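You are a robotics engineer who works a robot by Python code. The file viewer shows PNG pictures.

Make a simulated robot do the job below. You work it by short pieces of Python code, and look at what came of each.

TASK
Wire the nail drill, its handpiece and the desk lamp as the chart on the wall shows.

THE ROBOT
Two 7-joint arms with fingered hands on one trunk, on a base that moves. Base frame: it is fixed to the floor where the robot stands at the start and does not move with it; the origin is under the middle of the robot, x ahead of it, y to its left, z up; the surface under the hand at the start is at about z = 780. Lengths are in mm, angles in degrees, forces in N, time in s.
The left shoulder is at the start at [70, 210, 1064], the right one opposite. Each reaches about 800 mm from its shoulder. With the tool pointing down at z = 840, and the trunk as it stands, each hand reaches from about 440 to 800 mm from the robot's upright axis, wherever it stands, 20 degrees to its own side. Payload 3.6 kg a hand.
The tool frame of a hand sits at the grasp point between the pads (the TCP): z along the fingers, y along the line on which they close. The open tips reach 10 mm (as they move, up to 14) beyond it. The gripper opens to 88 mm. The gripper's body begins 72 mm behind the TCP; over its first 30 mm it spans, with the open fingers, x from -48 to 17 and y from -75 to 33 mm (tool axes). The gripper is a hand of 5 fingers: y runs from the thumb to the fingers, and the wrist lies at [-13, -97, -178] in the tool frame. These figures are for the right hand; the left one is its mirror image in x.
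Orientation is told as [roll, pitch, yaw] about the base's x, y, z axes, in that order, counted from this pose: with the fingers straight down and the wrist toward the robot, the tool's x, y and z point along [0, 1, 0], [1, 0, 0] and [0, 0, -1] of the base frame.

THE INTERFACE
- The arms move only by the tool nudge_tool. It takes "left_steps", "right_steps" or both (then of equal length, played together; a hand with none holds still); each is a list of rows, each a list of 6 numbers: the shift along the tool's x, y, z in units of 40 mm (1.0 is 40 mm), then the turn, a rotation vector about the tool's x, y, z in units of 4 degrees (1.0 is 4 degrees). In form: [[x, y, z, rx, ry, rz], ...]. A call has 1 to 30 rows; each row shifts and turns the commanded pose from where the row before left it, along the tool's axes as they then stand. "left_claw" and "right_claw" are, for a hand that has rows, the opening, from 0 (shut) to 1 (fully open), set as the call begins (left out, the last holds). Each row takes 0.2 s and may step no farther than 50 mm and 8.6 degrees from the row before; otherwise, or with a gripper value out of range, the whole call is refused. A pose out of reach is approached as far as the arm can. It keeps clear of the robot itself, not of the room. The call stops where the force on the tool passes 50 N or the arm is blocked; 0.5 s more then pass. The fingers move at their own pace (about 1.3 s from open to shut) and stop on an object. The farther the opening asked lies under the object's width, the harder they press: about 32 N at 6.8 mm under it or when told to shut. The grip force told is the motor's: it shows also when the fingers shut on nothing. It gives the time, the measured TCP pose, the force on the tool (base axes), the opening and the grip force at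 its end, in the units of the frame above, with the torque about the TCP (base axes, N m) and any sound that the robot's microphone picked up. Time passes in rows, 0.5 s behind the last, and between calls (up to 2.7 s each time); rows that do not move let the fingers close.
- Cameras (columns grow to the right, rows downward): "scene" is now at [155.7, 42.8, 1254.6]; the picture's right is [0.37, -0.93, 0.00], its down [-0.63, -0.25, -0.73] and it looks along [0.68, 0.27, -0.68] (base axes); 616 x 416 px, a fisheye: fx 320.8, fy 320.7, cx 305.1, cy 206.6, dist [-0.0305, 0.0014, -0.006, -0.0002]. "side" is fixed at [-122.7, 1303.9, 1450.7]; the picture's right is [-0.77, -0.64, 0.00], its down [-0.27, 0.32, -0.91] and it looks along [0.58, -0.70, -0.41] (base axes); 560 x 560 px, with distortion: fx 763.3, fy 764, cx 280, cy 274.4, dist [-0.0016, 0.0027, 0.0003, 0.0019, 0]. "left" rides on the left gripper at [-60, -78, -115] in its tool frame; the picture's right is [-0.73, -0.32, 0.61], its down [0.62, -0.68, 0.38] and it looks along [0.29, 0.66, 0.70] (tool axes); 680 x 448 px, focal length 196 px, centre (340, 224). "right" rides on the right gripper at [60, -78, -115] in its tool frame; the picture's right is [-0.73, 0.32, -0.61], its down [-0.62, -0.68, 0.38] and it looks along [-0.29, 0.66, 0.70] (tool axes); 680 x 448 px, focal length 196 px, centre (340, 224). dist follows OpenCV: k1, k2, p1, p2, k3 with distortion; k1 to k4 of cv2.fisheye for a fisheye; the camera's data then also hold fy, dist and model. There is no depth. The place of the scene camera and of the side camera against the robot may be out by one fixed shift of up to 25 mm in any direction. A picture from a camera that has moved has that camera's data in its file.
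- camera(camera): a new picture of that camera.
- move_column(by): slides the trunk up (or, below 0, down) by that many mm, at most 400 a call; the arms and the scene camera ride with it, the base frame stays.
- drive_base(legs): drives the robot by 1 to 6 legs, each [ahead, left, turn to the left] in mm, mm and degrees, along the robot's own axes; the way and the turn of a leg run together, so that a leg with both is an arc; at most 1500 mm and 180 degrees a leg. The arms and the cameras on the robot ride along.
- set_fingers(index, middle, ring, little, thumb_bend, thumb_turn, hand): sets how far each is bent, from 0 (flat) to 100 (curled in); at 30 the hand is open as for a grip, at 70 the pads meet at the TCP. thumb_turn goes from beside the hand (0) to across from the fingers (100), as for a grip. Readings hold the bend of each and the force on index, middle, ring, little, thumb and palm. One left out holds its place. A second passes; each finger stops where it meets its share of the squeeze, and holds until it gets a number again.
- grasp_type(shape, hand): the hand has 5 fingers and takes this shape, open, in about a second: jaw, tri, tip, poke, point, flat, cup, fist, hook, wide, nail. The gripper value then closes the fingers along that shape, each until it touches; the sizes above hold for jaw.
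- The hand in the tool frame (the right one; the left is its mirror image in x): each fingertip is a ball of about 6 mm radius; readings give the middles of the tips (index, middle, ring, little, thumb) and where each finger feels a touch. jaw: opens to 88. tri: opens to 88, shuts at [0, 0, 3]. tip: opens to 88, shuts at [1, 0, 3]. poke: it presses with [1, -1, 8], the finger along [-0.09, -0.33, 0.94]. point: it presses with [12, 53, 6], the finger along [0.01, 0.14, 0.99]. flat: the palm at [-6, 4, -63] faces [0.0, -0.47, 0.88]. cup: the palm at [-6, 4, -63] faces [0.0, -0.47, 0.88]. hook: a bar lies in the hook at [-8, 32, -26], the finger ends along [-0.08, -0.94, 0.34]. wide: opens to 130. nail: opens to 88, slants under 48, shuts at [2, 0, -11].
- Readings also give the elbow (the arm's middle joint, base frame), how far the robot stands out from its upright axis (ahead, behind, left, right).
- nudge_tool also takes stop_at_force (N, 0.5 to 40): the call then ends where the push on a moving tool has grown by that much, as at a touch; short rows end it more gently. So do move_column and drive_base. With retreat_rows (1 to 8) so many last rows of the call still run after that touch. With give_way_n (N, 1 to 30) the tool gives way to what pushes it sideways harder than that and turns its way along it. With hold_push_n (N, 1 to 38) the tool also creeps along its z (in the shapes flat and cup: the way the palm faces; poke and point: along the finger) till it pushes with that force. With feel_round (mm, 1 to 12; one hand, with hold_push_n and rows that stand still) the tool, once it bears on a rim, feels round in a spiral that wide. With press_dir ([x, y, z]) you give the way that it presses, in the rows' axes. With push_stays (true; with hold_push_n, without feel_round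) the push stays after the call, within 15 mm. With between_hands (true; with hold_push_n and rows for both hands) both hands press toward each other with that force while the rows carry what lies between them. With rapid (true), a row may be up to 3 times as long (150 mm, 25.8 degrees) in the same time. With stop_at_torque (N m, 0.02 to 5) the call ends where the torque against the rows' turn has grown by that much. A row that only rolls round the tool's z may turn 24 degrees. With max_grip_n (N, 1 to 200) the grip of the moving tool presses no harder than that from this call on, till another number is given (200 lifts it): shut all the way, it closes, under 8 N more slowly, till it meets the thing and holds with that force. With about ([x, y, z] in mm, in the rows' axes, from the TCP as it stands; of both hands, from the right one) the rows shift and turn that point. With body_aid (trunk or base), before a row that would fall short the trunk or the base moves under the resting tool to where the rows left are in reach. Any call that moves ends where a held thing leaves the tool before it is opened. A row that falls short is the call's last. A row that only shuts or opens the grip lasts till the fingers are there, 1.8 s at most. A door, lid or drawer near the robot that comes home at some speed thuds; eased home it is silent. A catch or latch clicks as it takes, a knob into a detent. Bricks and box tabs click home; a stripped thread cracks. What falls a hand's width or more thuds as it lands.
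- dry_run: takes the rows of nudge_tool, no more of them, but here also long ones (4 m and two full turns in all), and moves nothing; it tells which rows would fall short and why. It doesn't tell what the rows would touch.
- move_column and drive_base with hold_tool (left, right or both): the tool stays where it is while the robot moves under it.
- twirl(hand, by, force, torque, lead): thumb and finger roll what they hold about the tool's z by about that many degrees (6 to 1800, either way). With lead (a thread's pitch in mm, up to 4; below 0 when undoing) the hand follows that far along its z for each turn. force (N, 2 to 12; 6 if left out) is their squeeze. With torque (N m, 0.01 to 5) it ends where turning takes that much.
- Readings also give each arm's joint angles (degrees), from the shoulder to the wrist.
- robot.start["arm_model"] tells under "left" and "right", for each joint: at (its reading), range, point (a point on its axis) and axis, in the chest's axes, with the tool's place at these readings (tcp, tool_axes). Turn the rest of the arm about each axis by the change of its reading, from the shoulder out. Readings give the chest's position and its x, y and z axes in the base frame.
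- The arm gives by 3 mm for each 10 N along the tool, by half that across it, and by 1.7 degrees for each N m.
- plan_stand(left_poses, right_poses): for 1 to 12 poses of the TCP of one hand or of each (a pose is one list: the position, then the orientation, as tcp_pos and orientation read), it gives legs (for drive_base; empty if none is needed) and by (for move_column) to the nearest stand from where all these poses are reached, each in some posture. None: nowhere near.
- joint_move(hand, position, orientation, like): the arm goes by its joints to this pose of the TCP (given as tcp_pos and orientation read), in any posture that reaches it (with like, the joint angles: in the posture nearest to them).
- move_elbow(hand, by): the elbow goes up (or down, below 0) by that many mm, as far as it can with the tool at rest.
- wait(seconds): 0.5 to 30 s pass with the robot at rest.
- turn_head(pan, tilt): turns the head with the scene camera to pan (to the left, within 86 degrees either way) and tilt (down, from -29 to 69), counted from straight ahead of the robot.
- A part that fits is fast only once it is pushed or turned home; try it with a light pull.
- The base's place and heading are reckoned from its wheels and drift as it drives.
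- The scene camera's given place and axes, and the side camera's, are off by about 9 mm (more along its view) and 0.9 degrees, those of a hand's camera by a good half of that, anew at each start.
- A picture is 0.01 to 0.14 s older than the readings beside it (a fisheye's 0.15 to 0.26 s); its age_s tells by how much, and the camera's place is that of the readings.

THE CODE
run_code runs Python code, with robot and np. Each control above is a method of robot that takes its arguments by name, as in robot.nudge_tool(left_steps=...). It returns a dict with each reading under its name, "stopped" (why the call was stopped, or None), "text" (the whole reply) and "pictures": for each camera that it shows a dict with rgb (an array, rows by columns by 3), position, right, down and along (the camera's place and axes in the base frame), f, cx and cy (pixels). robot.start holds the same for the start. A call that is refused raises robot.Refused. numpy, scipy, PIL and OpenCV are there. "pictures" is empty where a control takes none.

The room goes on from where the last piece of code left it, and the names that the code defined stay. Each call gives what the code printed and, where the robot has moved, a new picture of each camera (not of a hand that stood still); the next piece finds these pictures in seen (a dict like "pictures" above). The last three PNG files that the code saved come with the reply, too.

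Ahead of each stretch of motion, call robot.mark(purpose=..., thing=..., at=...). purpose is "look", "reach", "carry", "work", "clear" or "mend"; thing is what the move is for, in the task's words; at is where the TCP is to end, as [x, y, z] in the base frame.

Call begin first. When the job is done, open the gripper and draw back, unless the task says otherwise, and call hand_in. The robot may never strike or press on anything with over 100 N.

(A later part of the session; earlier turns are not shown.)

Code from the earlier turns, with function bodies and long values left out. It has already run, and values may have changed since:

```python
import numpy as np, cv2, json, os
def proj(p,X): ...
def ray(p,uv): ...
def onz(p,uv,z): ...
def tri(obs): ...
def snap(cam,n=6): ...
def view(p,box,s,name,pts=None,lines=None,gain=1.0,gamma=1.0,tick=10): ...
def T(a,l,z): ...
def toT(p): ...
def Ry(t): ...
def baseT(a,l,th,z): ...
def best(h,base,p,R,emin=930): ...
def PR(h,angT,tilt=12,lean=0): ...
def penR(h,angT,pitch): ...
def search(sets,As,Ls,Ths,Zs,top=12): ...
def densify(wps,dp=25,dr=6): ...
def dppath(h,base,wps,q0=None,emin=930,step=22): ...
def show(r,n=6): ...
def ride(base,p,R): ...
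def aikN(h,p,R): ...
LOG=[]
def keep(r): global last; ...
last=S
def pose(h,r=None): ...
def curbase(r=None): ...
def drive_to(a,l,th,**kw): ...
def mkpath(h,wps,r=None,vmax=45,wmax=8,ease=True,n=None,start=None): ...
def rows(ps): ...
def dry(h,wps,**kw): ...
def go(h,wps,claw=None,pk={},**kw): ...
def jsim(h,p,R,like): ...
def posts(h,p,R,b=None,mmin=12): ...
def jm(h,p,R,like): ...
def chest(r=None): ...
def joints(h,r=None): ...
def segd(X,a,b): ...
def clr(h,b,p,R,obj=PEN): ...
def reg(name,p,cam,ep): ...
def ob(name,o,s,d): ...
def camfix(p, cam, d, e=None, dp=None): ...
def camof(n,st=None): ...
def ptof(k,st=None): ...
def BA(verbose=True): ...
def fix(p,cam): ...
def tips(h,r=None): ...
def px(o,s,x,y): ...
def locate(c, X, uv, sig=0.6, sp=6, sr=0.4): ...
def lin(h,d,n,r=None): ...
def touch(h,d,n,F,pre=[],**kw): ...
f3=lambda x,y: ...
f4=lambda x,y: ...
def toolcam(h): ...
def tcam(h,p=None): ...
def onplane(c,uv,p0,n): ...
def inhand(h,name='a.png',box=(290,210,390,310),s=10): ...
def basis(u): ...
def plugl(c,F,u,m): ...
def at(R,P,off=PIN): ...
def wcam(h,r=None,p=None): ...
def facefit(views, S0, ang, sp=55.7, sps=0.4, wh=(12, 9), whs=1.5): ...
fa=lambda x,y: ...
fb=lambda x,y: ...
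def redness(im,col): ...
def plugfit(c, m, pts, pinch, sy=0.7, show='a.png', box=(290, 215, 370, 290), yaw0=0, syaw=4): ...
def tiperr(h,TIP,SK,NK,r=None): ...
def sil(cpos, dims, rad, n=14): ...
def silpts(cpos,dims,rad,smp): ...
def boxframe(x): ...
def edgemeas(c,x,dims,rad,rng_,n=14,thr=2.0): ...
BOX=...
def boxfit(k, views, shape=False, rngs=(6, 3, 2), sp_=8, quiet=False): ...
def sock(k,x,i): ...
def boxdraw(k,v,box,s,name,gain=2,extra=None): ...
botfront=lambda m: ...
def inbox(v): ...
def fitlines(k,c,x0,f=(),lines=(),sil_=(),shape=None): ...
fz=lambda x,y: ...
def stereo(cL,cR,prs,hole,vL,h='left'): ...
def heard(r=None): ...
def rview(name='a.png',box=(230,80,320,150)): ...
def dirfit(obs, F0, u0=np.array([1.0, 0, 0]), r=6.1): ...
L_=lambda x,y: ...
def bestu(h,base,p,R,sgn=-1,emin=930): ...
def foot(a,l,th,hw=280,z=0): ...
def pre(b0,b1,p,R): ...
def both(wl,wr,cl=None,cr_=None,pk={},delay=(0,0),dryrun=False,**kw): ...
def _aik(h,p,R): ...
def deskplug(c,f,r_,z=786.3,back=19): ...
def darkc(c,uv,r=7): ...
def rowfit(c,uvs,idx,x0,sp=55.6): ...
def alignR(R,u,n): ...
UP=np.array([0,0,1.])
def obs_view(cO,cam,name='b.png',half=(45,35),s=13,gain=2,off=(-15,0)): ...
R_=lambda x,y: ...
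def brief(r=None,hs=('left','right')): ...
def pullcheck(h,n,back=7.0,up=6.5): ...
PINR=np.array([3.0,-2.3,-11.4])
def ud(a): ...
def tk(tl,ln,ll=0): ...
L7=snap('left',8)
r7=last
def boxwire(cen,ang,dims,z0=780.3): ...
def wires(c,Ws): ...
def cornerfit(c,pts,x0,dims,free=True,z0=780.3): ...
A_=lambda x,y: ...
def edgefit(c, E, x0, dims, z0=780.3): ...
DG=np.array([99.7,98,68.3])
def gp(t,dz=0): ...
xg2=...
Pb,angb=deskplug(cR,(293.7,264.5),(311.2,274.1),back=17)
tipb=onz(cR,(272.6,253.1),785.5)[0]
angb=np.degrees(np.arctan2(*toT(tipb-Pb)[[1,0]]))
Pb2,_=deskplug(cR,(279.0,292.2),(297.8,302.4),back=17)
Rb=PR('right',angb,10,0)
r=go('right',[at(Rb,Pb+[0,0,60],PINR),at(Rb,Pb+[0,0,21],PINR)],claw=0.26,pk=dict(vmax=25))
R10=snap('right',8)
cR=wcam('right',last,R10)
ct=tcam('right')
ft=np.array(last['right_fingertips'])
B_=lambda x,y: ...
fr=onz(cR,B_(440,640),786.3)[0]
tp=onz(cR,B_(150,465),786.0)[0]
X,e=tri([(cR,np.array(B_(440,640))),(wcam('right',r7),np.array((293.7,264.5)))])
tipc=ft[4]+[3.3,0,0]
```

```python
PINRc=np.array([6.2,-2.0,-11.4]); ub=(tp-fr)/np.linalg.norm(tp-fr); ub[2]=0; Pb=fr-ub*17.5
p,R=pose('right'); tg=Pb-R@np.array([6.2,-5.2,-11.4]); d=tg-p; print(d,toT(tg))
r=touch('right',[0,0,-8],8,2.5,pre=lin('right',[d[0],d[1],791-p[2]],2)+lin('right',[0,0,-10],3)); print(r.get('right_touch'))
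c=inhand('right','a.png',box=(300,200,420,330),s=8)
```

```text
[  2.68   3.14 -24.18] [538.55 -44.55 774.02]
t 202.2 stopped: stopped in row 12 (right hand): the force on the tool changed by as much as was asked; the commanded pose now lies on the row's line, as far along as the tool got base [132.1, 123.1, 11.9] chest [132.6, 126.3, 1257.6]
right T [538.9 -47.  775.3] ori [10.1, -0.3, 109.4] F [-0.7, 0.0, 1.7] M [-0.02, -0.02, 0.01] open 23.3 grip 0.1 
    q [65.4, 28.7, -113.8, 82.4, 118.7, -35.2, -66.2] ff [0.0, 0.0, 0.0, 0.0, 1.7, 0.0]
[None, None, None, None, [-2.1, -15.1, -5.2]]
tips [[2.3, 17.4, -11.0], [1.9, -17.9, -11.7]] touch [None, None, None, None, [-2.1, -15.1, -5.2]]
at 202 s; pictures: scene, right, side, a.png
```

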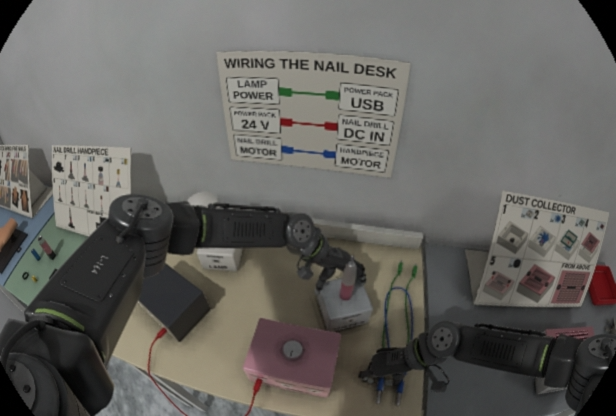

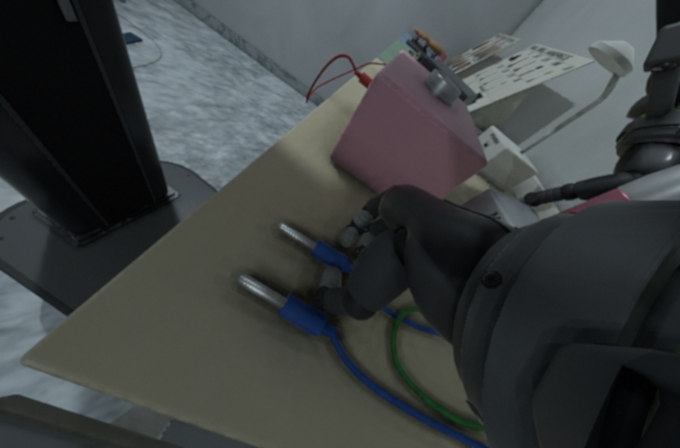

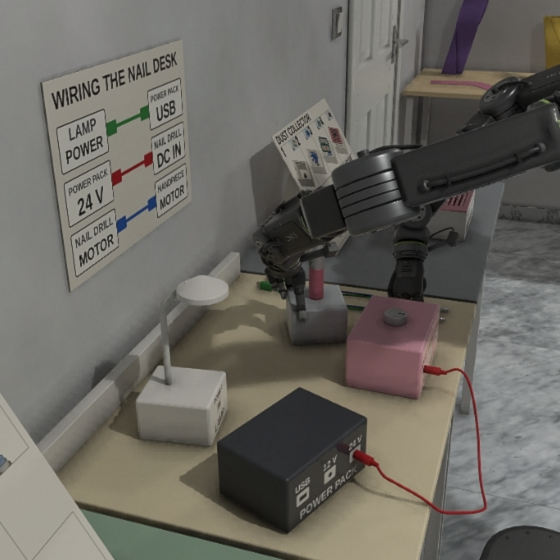

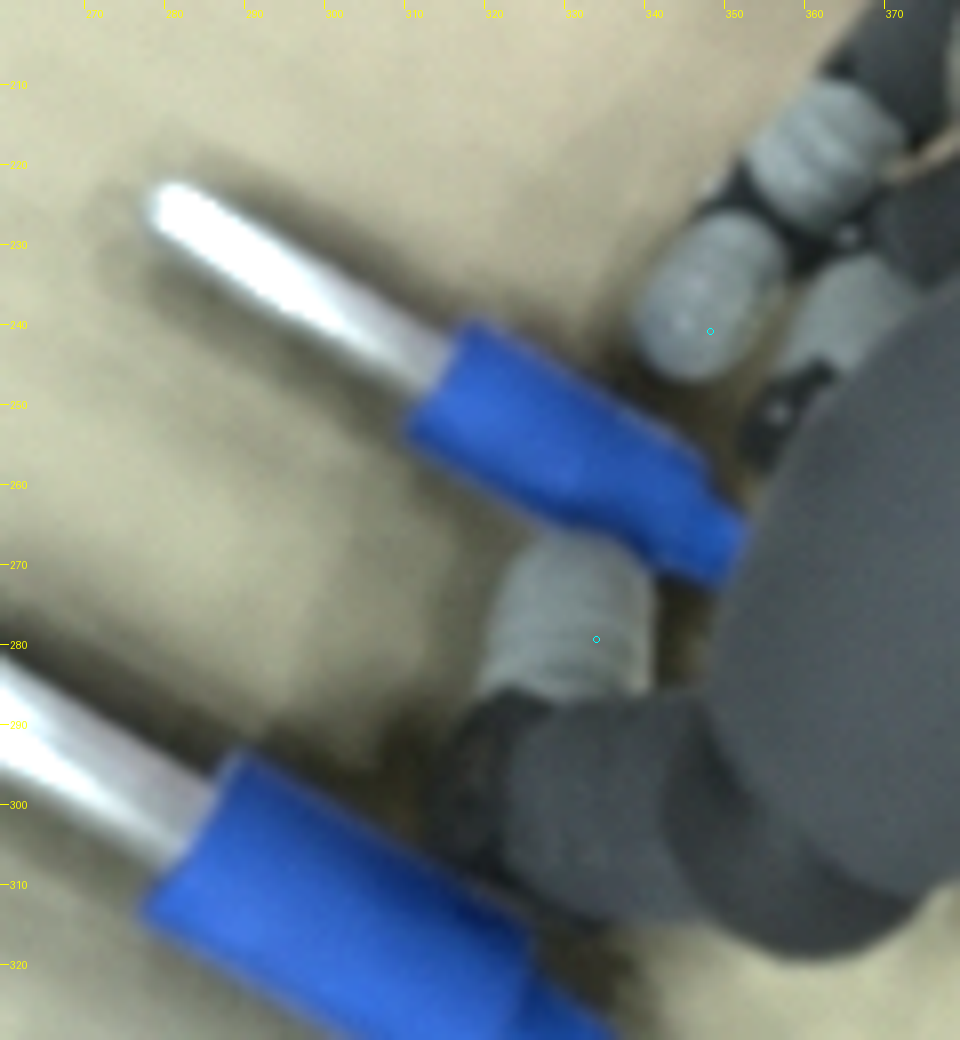

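```python
cdesk=c; rdesk=last
r=keep(robot.nudge_tool(right_steps=lin('right',[0,0,0.4],1)+[[0]*6]*2,right_claw=0.0,max_grip_n=6)); brief(r)
cg=tcam('right',snap('right',6)); rgrip=last
robot.mark(purpose='carry',thing='blue plug to HANDPIECE MOTOR',at=T(620,12,812).round().tolist())
r=keep(robot.nudge_tool(right_steps=lin('right',[0,0,4],1)+lin('right',[0,0,14],2))); brief(r)
c=inhand('right','a.png',box=(300,200,420,300),s=9); view(cg,(260,200,380,300),9,'b.png',gain=2)
```

```text
t 203.6 stopped: None base [132.1, 123.1, 11.9] chest [131.9, 125.7, 1257.9]
left T [738.8  71.1 838.4] ori [-9.8, 0.1, -43.8] F [-2.8, 3.0, 3.1] M [0.05, -0.03, -0.04] open 88.0 grip 30.1 
    q [70.4, 31.5, -104.5, 67.3, 117.3, -31.2, -37.4] ff [19.3, 15.4, 1.6, 0.0, 40.2, 0.0]
right T [539.7 -46.7 775.8] ori [10.1, -0.4, 109.4] F [0.4, 1.0, 0.1] M [0.01, 0.01, 0.0] open 8.4 grip 5.9 
    q [65.5, 28.7, -113.8, 82.6, 118.7, -35.1, -66.1] ff [4.4, 0.0, 0.1, 0.0, 4.3, 0.1]
t 204.8 stopped: None base [132.1, 123.1, 11.9] chest [131.9, 125.7, 1257.9]
left T [738.8  71.1 838.4] ori [-9.8, 0.1, -43.8] F [-2.9, 2.1, 2.6] M [0.02, 0.01, -0.06] open 88.0 grip 29.5 
    q [70.4, 31.5, -104.5, 67.3, 117.3, -31.2, -37.5] ff [19.4, 15.5, 1.6, 0.0, 40.3, 0.1]
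right T [540.  -47.2 793.7] ori [10.1, -0.3, 109.4] F [-0.2, -0.2, -0.4] M [-0.01, -0.04, -0.02] open 7.3 grip 6.1 
    q [67.9, 30.1, -114.2, 86.1, 117.5, -35.3, -63.1] ff [4.9, 0.0, 0.0, 0.0, 4.8, 0.0]
tips [[3.4, 8.4, -10.2], [1.7, -12.2, -12.8]] touch [[2.9, 5.2, -9.7], None, None, None, [2.1, -7.8, -11.0]]
at 205 s; pictures: scene, right, side, a.png, b.png
```

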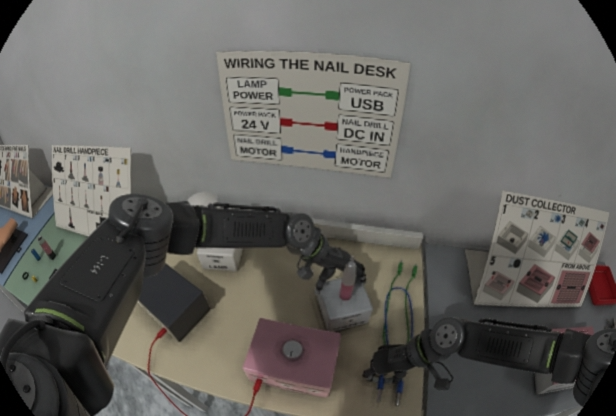

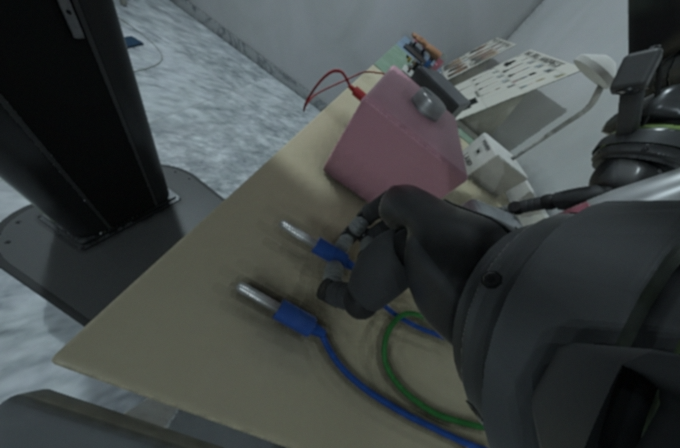

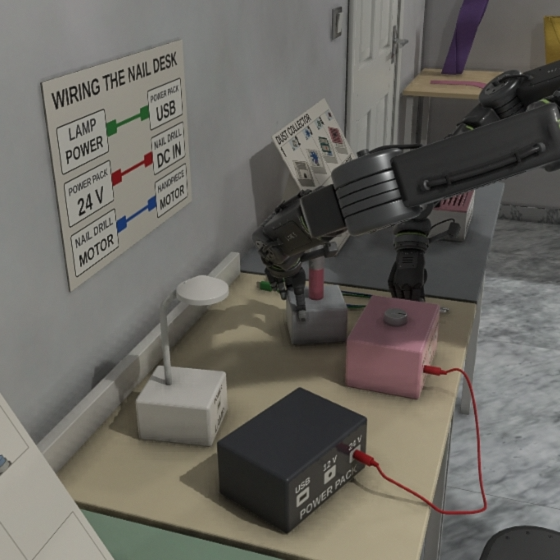

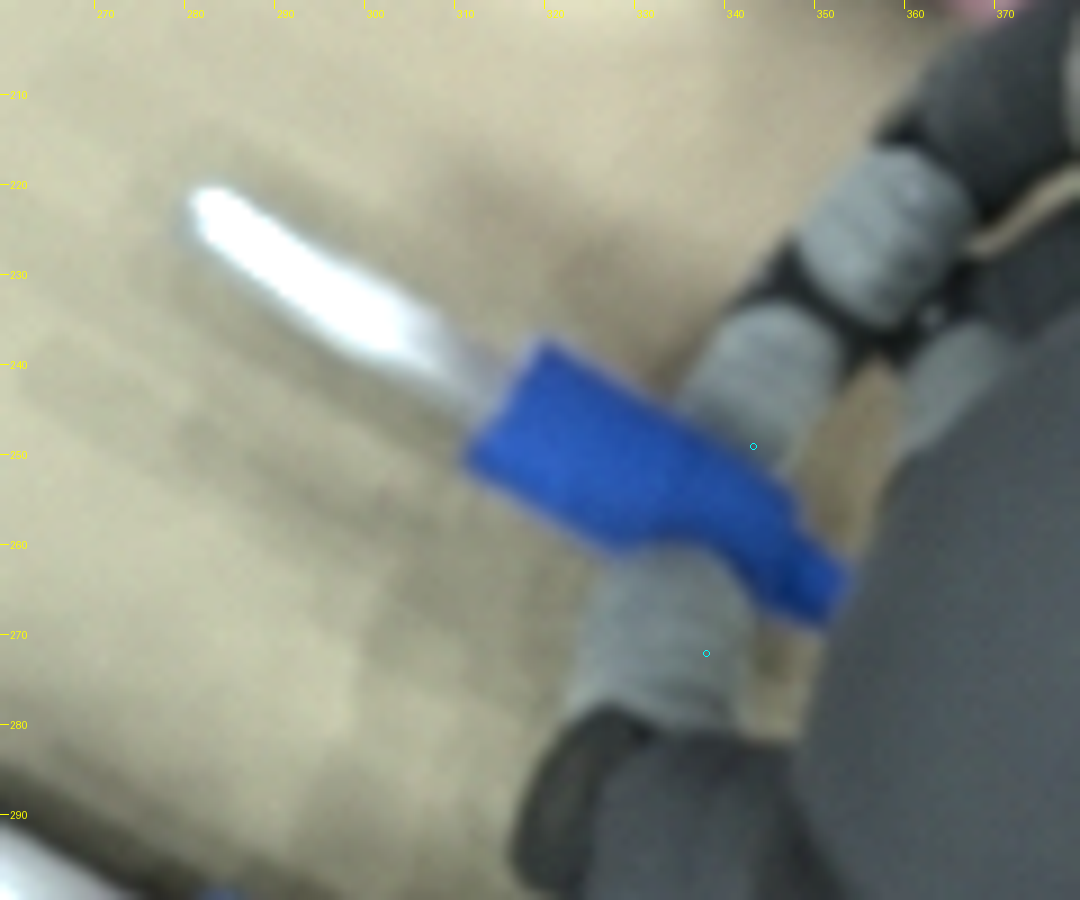

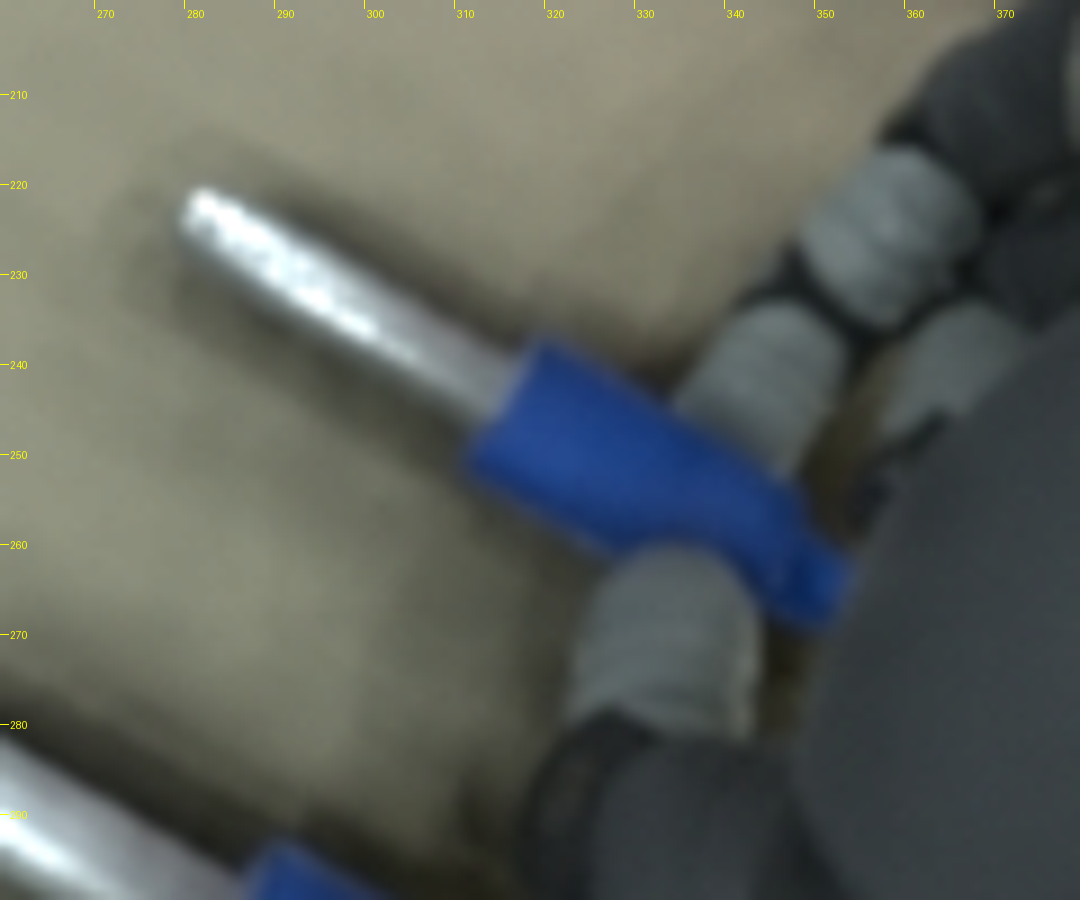

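```python
B_=lambda x,y:(260+x/9-.5,200+y/9-.5)
cw=wcam('right',rgrip); p,R=pose('right',rgrip)
Fb=R.T@(onz(cw,B_(502,400),786.3)[0]-p); Tb=R.T@(onz(cw,B_(183,196),786.3)[0]-p); ubt=(Tb-Fb)/np.linalg.norm(Tb-Fb); print(Fb,Tb,np.linalg.norm(Tb-Fb),ubt,np.degrees(np.arcsin(ubt[1:])))
Gc=np.r_[xg2[:2],0]; NK=ud(xg2[2]); lK=ud(xg2[2]+90); SK=Gc-NK*50+[0,0,822.3]; print(toT(SK))
Ri=PR('right',xg2[2],10,48)
WR=[at(PR('right',150,10,0),T(545,-48,822),PINRc),at(PR('right',95,10,12),T(562,-42,830),PINRc),at(PR('right',50,10,34),T(576,-16,829),PINRc),at(Ri,SK-NK*88+[0,0,2],PINRc)]
show(dppath('right',curbase(),[pose('right')]+WR+[at(Ri,SK-NK*16,PINRc)],q0=np.array(last['right_joint angles'])),6)
r=dry('right',WR+[at(Ri,SK-NK*16,PINRc)],vmax=25,wmax=7.5)
```

```text
[23.93 -0.96 -6.41] [52.95 -0.6  -1.24] 29.48362348607722 [0.98 0.01 0.18] [ 0.69 10.1 ]
[667.23  35.12 822.3 ]
margin 26.8
[[  61   32 -104   85  108  -42  -60]
 [  47   40  -86   99   67  -38   -6]
 [  65   36 -110  107   33  -44   75]
 [  72   27 -116  103   45  -54  107]
 [  76   21 -119   95   67  -50  131]
 [  71   12 -112   73   83  -48  128]]
27 rows: every row is in reach
right fingertips at the last pose, as now bent (base frame): [[596.0, 264.0, 812.0], [599.0, 238.0, 846.0], [588.0, 228.0, 849.0], [582.0, 219.0, 851.0], [586.0, 273.0, 829.0]]
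at 205 s; pictures: scene, side
```

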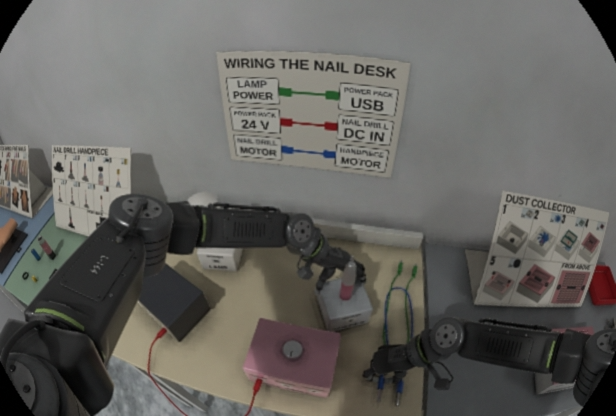

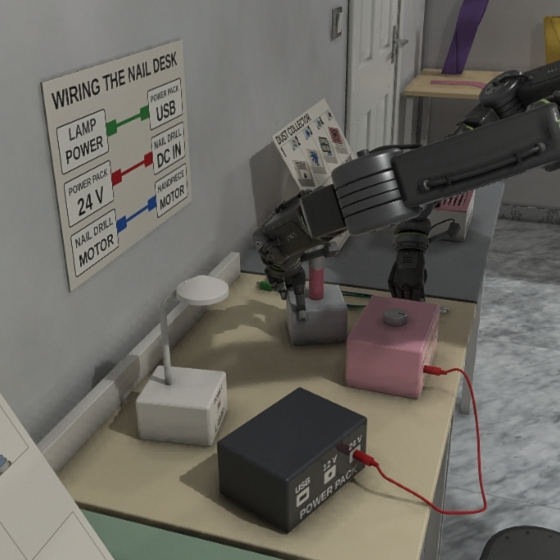

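```python
r=go('right',WR,pk=dict(vmax=25,wmax=7.5)); brief(r,('left',))
c=inhand('right','a.png',box=(300,200,420,300),s=9)
R11=snap('right',8); L11=snap('left',6); r11=last; cR=wcam('right',last,R11); cL=wcam('left',last,L11)
view(cR,(150,100,330,280),6,'b.png',gain=2,lines=wires(cR,boxwire(Gc,xg2[2],DG))); view(cL,(380,40,680,280),3.8,'c.png',gain=1.8,lines=[proj(cL,[SK,SK-NK*100])],tick=20)
```

```text
t 211.1 stopped: None base [132.1, 123.1, 11.9] chest [131.8, 125.7, 1258.2]
right T [579.6   6.2 813.6] ori [10.1, 47.5, -44.6] F [0.2, -0.8, -0.6] M [-0.01, 0.01, -0.05] open 7.1 grip 5.7 
    q [49.2, 26.0, -84.6, 93.6, 56.0, -67.4, 131.4] ff [5.8, 0.0, 0.1, 0.1, 5.5, 0.1]
t 211.1 stopped: None base [132.1, 123.1, 11.9] chest [131.8, 125.7, 1258.2]
left T [739.   71.2 838.5] ori [-9.7, 0.2, -43.6] F [-3.6, 1.2, 2.9] M [0.06, 0.01, 0.02] open 88.1 grip 29.5 
    q [70.5, 31.5, -104.5, 67.2, 117.3, -31.1, -37.3] ff [19.9, 15.9, 1.1, 0.0, 39.8, 0.1]
tips [[2.2, 8.3, -9.5], [1.7, -12.2, -12.8]] touch [[3.3, 5.0, -10.2], None, None, None, [1.8, -7.6, -11.0]]
at 211 s; pictures: scene, right, side, a.png, b.png, c.png
```

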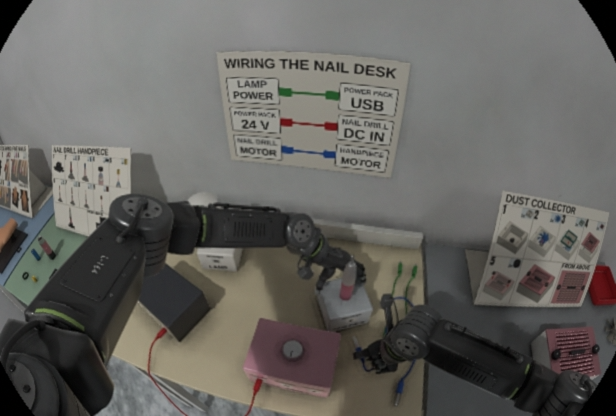

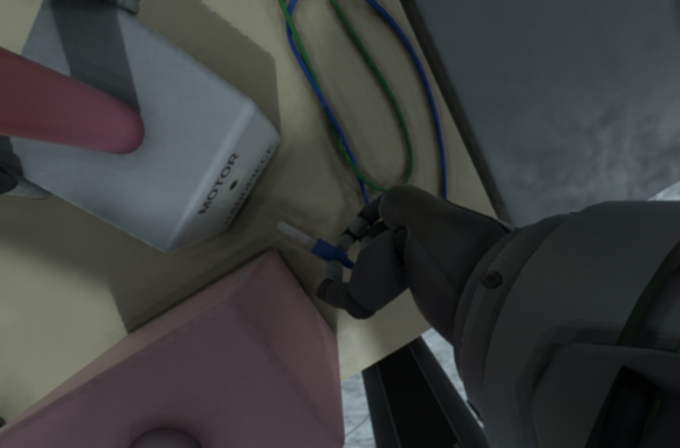

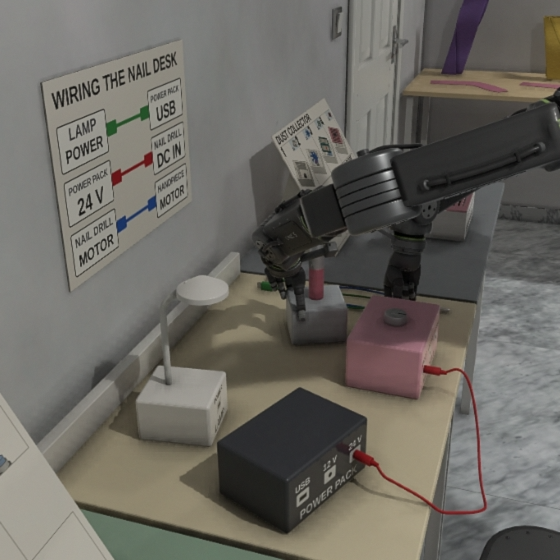

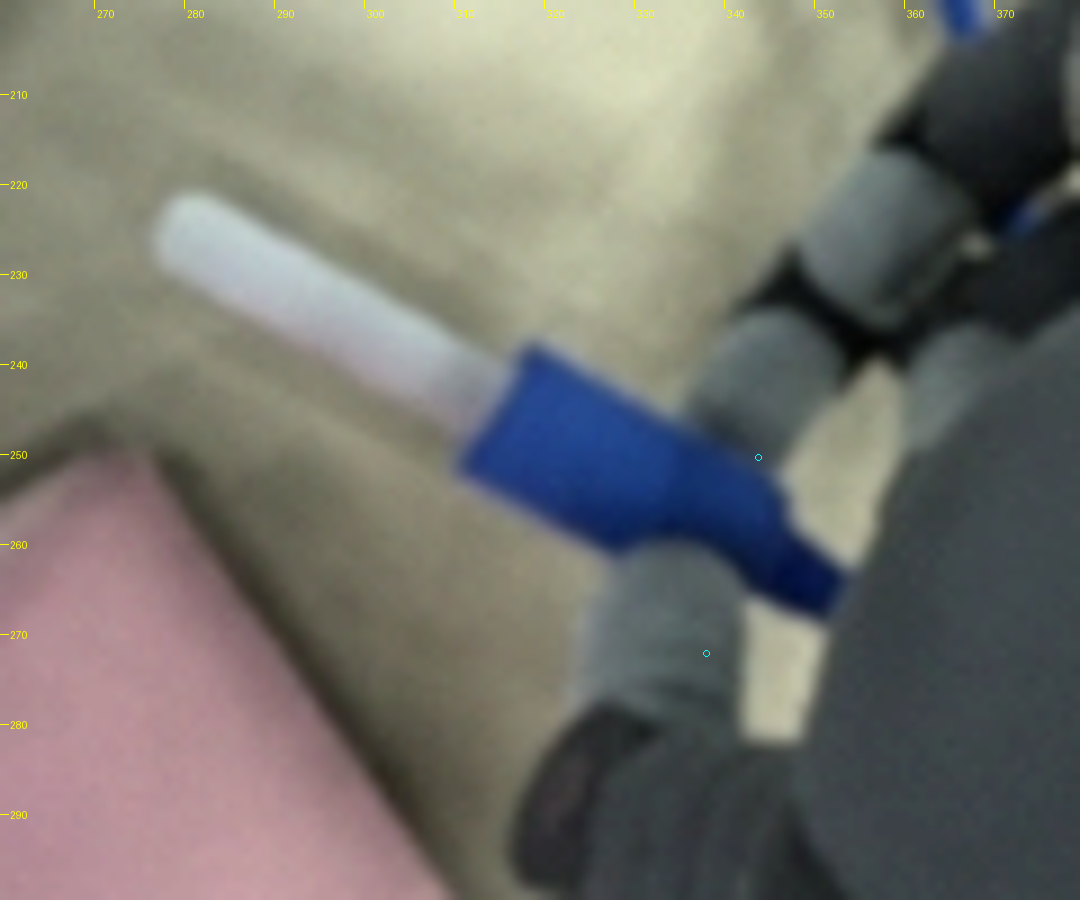

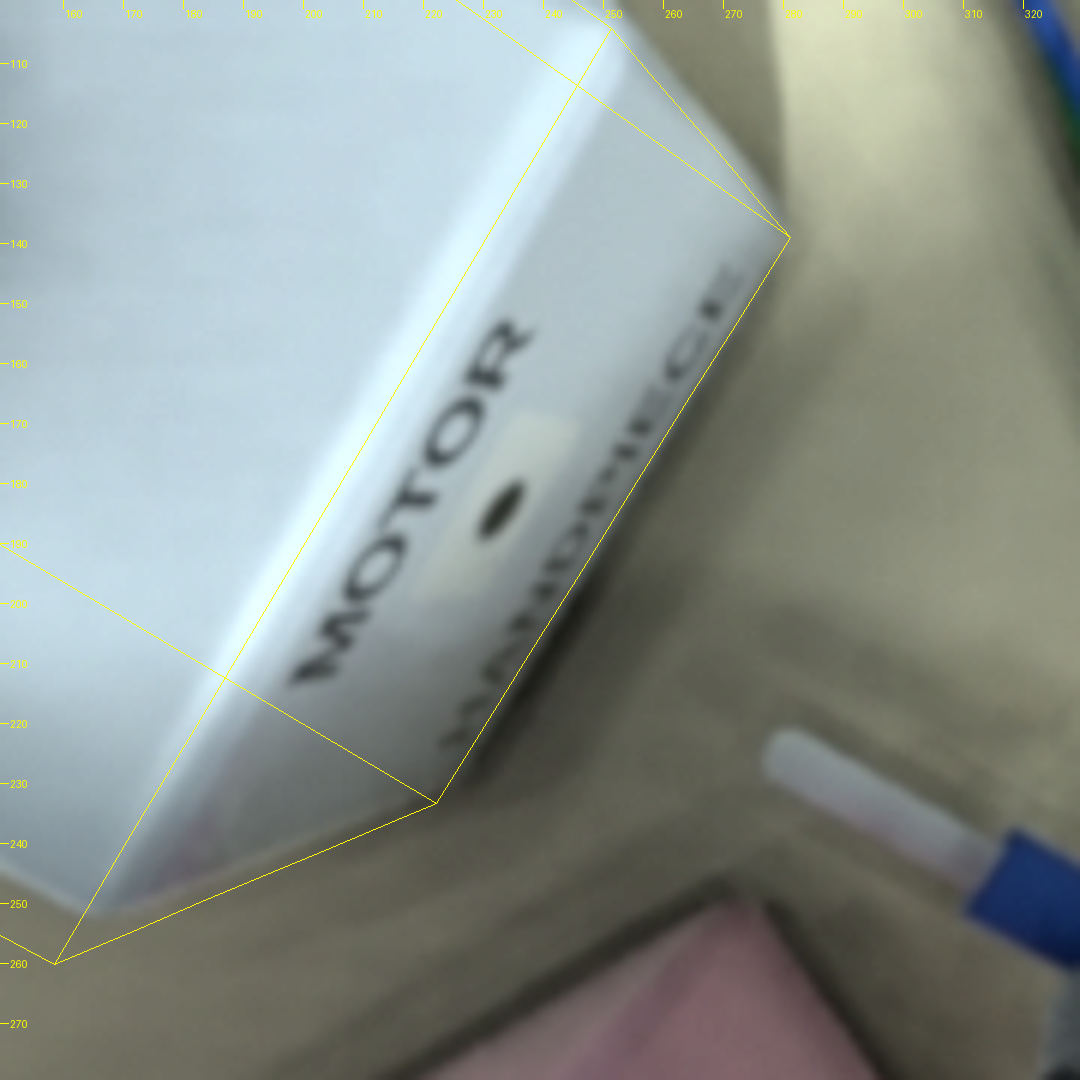

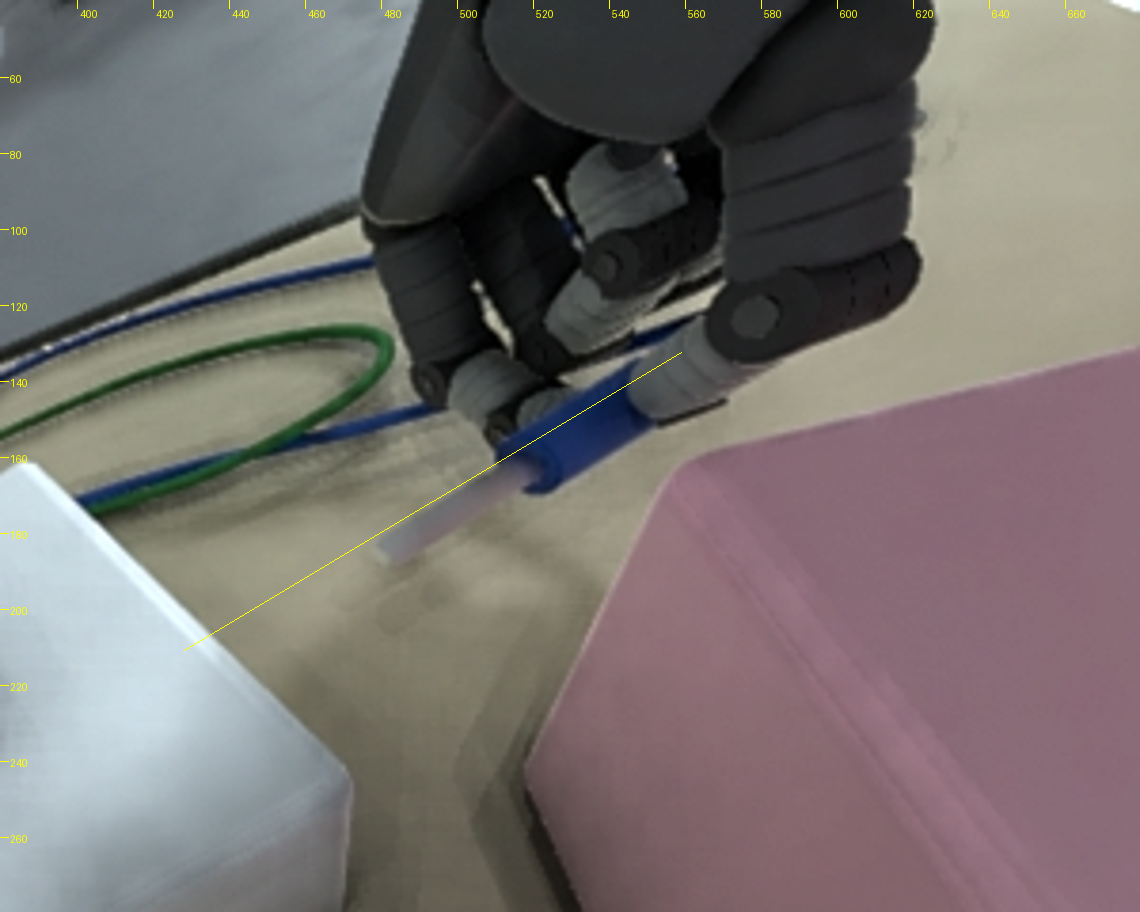

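```python
hc=darkc(cR,(232.8,184.3),8); print(hc)
BOX['G'].update(dims=np.array([99.7,98.,68.3]),w=12.05,h=8.6,pr=.4)
x0=np.r_[(Gc-NK*49.85)[:2],780.3,xg2[2],0,0]
vR=dict(c=cR,x=x0.copy(),f=[(0,'c',hc)]); vL=dict(c=cL,x=x0.copy())
boxfit('G',[vR,vL],shape=False,rngs=(5,3,2))
boxdraw('G',vR,(0,0,300,270),3.6,'a.png',2); boxdraw('G',vL,(280,140,490,350),5,'b.png',1.6)
```

```text
[233.07 184.72]
 view 0 n 57 [667.78  32.63 778.26] [23.88  0.17  0.01] sd [0.18 0.24 0.29 0.15]
 view 1 n 66 [669.03  35.24 779.8 ] [24.14  0.31 -0.18] sd [0.27 0.28 0.41 0.19]
at 211 s; pictures: a.png, b.png
```

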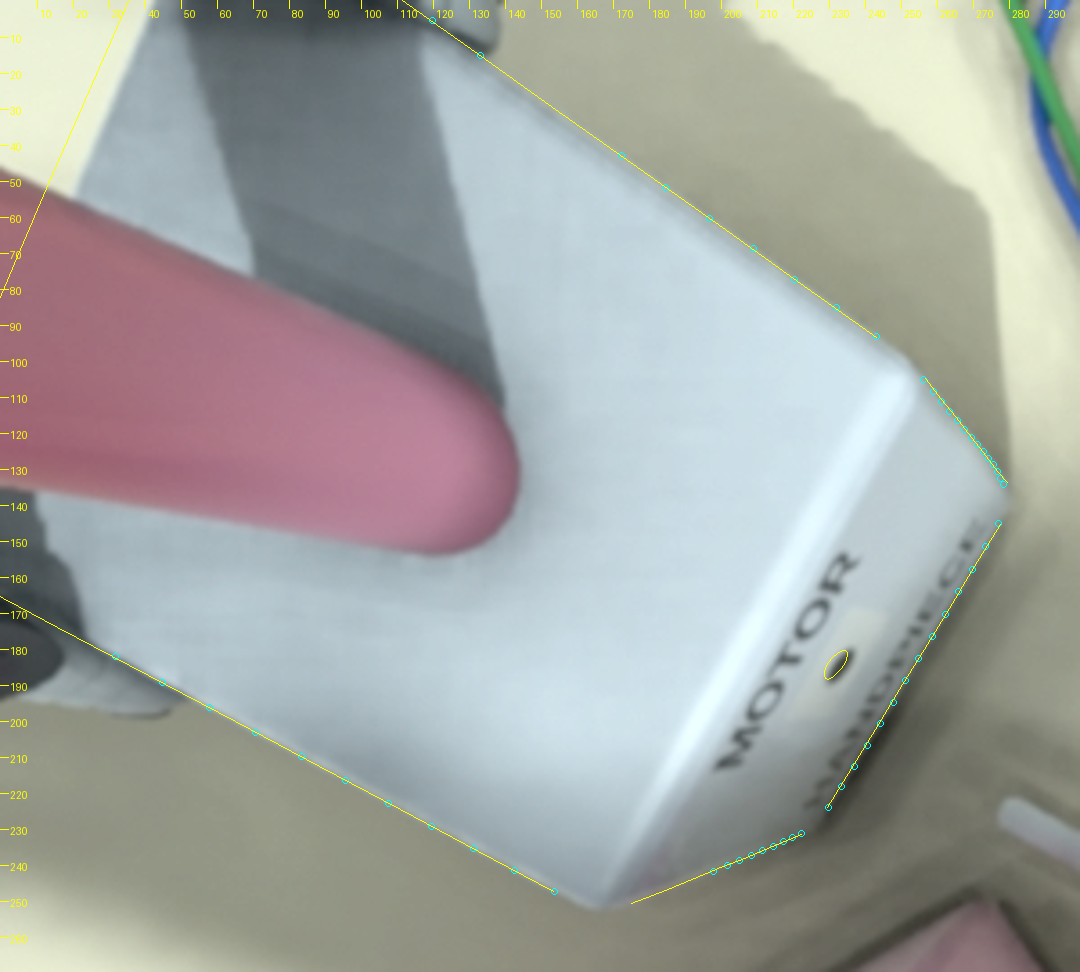

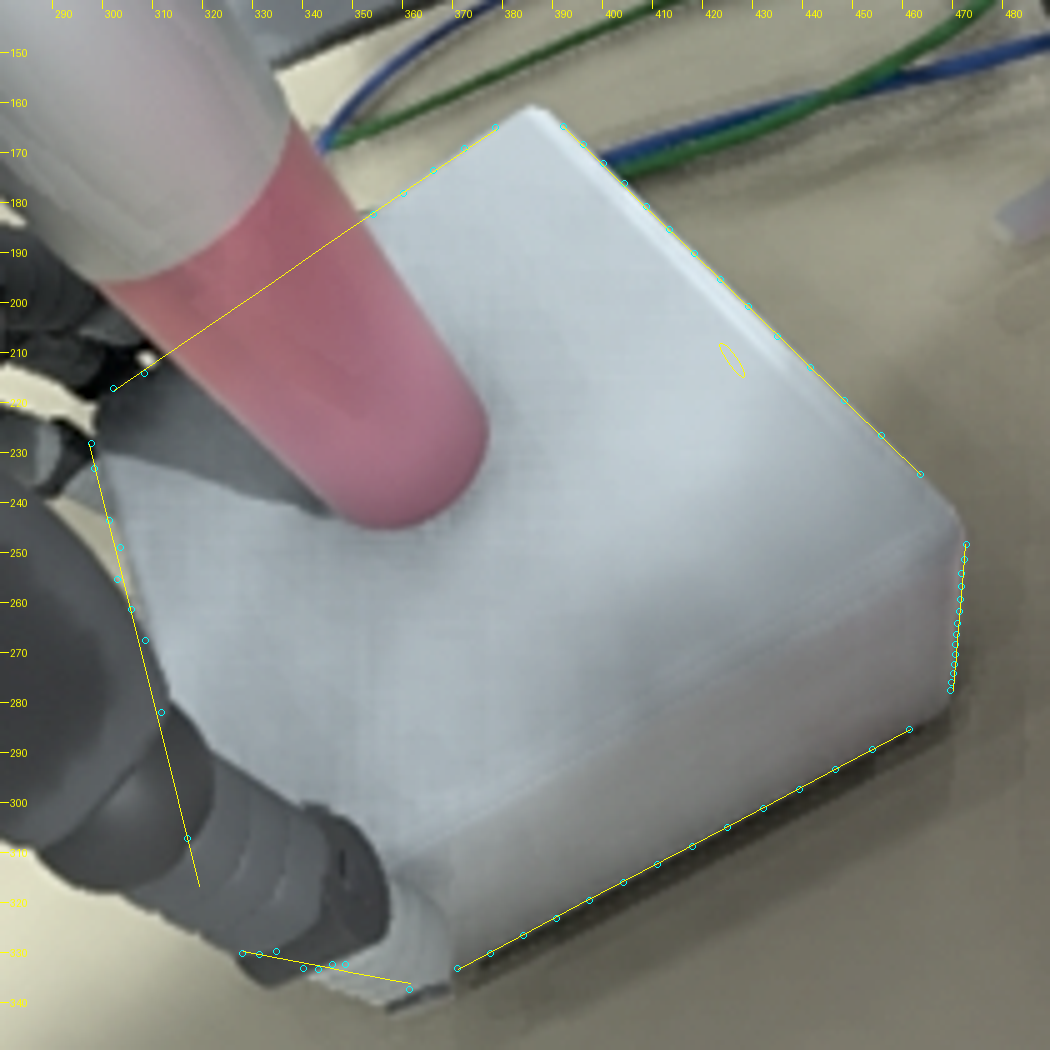

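```python
cL7=wcam('left',r7,L7); h7=darkc(cL7,(357.2,204.1),5); print(h7)
v7=dict(c=cL7,x=np.r_[T(654,94,780.3),0,0,0],f=[(0,'c',h7)],skip=lambda m:(m[1][0]<328 and m[1][1]>205) or (m[1][0]<322) or m[1][0]>361)
vL['skip']=lambda m:(m[1][0]<365 and m[1][1]>235) or (m[1][0]<352 and m[1][1]<222)
BOX['G'].update(dims=np.array([97,98.,68.3]),sz=40.5,rad=3.5)
boxfit('G',[vR,vL,v7],shape=True,rngs=(5,3,2,2))
boxdraw('G',vR,(0,0,300,270),3.6,'a.png',2); boxdraw('G',v7,(290,160,380,260),10,'b.png',2)
```

```text
[357.06 204.17]
shape [97.52 98.18 68.42  4.58 40.78 -0.   12.05  8.6   0.22] [1.21 1.12 0.87 0.86 0.9  0.4  1.   1.   0.43]
 view 0 n 61 [667.18  32.03 779.51] [24.09 -0.34  0.22] sd [0.32 0.74 2.02 0.21]
 view 1 n 49 [668.66  35.58 781.17] [24.17 -0.02 -0.29] sd [0.54 0.99 2.07 0.2 ]
 view 2 n 23 [653.33  93.37 784.06] [ 0.81 -0.   -0.09] sd [2.61 1.91 3.75 0.82]
at 211 s; pictures: a.png, b.png
```

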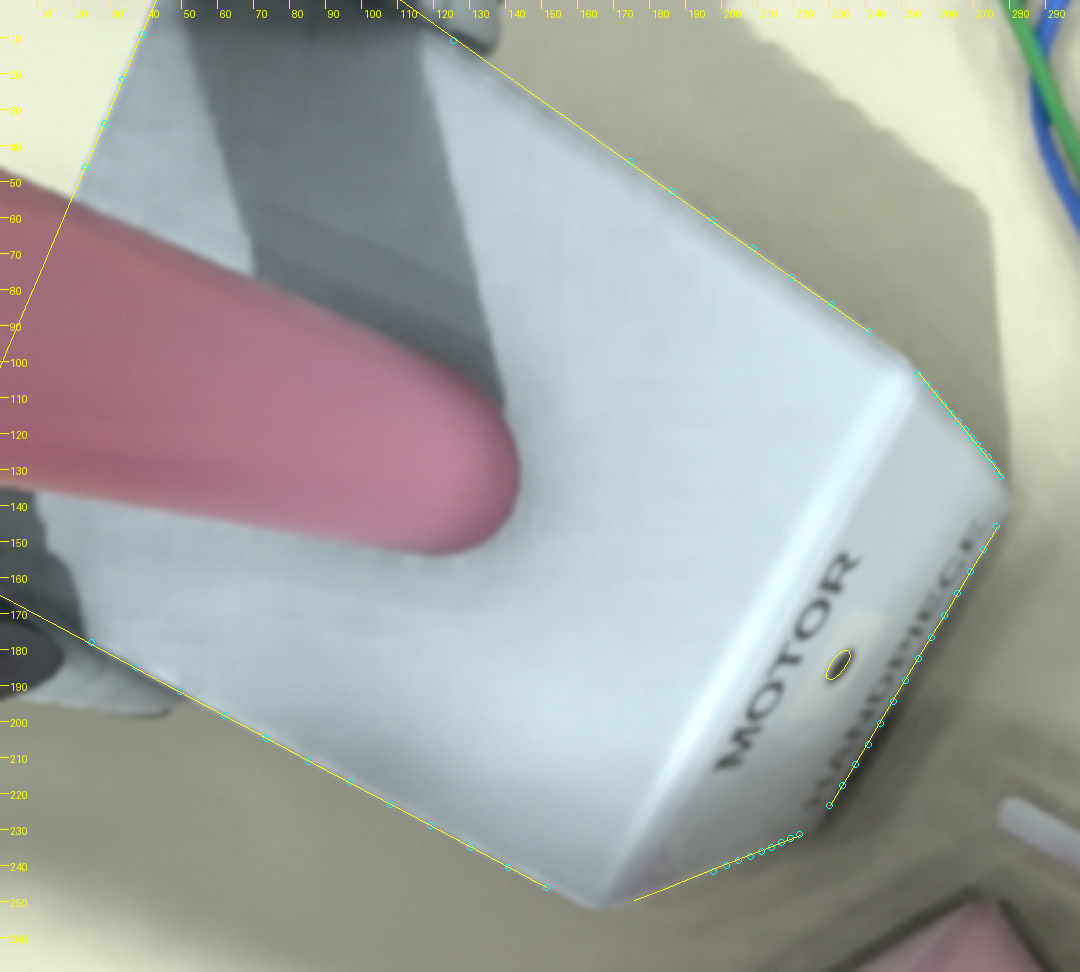

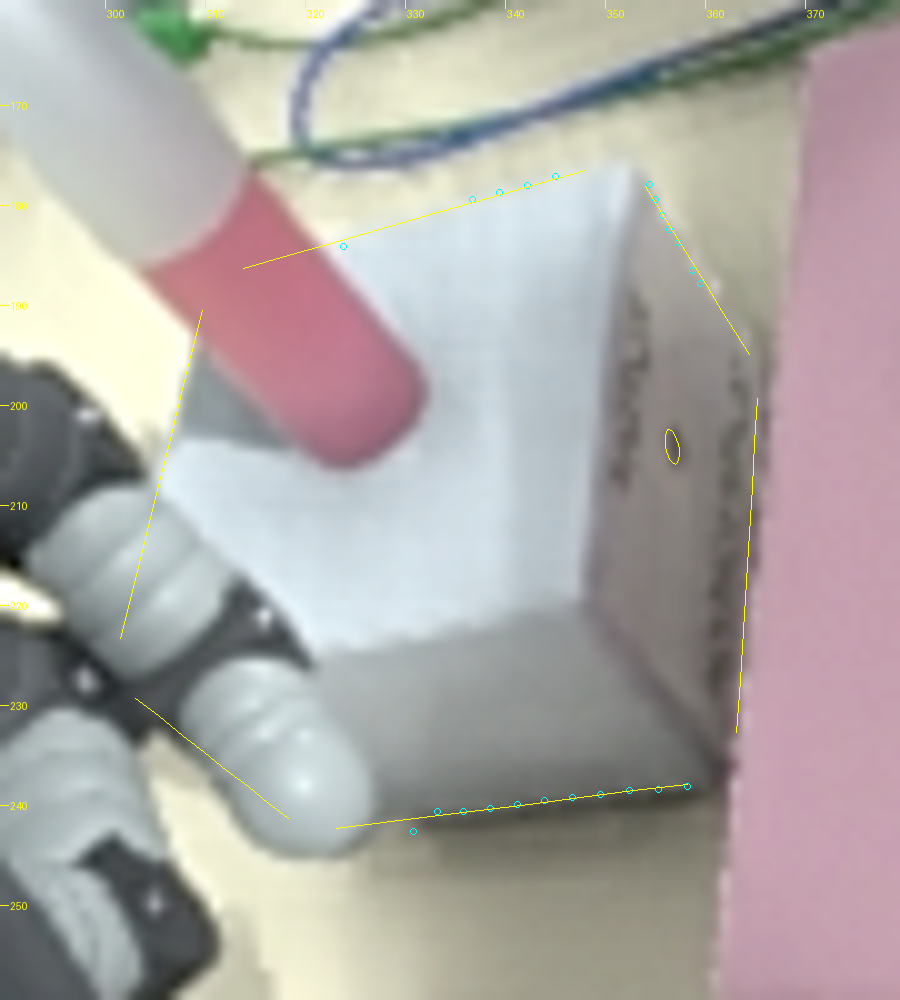

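```python
def xfer(vA,vB):
    # camera of view B, expressed in the world frame of view A
    O,Q=boxframe(vA['x']); q=inbox(vB); q['position']=O+Q@q['position']
    for k in('right','down','along'): q[k]=Q@q[k]
    return q
cLr=xfer(vR,vL); O,Q=boxframe(vR['x']); NK=Q[:,0].copy(); NK[2]=0; NK/=np.linalg.norm(NK); lK=np.cross(UP,NK)
SK=onplane(cR,hc,O-Q[:,0]*.3,Q[:,0])[0]; print(toT(SK),SK[2]-O[2])
view(cLr,(470,130,560,200),13,'a.png',gain=2.2,lines=[proj(cLr,[SK,SK-NK*100])])
```

```text
[667.08  32.2  819.78] 40.270920664396954
at 211 s; pictures: a.png
```

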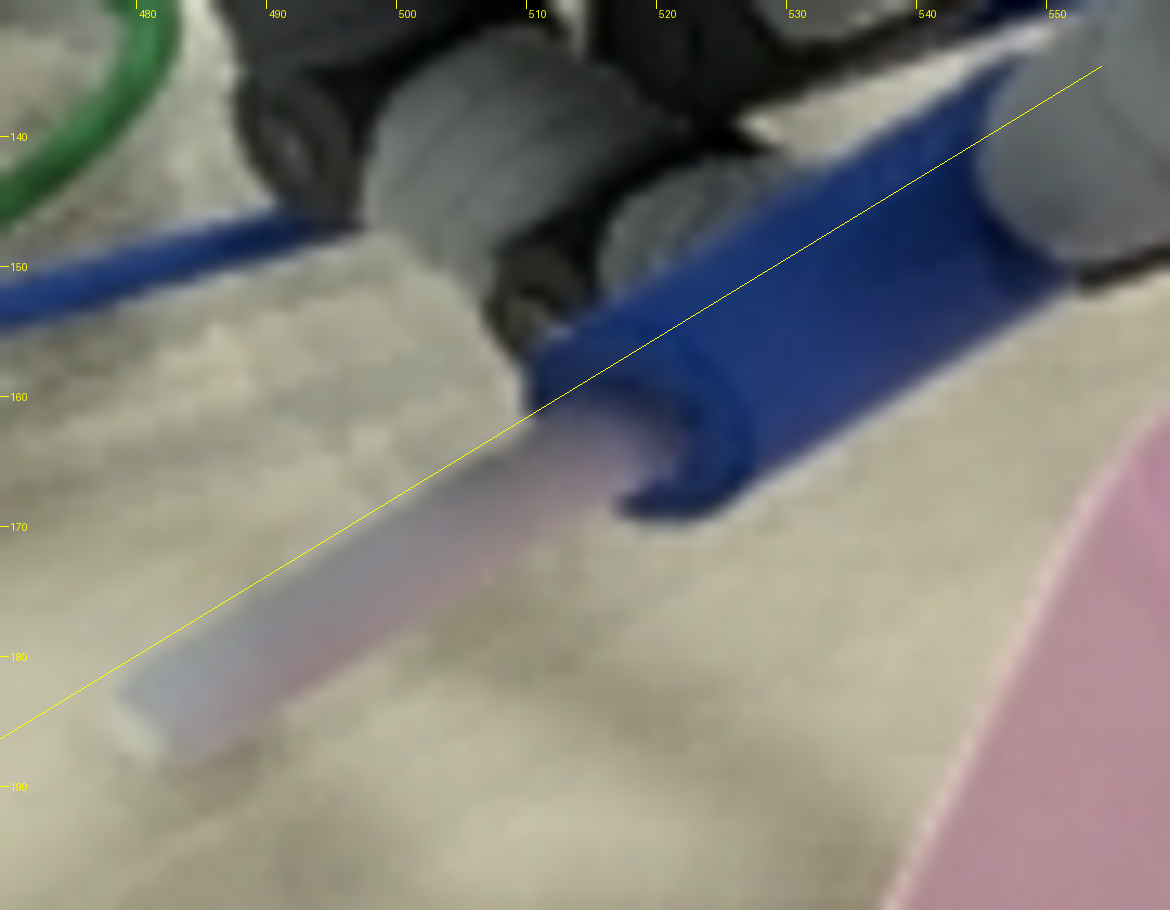

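```python
A_=lambda x,y:(470+x/13-.5,130+y/13-.5); p,R=pose('right'); Xs=[]
for nm,a,b_ in [('tip',B_(163,216),A_(145,728)),('front',B_(497,405),A_(640,428))]:
    X,e=tri([(cR,np.array(a)),(cLr,np.array(b_))]); d=X-SK; Xs.append(X); print(nm,'depth %.1f left %.1f up %.1f'%(d@NK,d@lK,d[2]),e,'tool',R.T@(X-p))
u=Xs[0]-Xs[1]; print(np.linalg.norm(u),R.T@u/np.linalg.norm(u),np.degrees(np.arcsin([u@lK/30,u[2]/30])))
print(Fb,Tb, ray(cR,hc),ray(cR,B_(163,216)),ray(cLr,A_(145,728)))
print('fingertip check in left cam',proj(cLr,p+R@(np.array(last['right_fingertips'])[4]+[3.3,0,0])), 'seen ~(553.5,141)')
```

```text
tip depth -38.8 left 6.1 up 3.5 [[0.2, 0.6], [-0.8, 0.1]] tool [52.84 -3.43 -1.28]
front depth -68.2 left 5.4 up 2.0 [[0.1, 0.4], [-0.6, 0.1]] tool [23.8  -1.7  -6.21]
29.50658057557055 [ 0.98 -0.06  0.17] [1.42 2.76]
[23.93 -0.96 -6.41] [52.95 -0.6  -1.24] [[ 0.1   0.39 -0.91]] [[-0.12  0.26 -0.96]] [[ 0.02 -0.63 -0.78]]
fingertip check in left cam [[558.47 136.82]] seen ~(553.5,141)
at 211 s; pictures: none, as the robot has not moved
```

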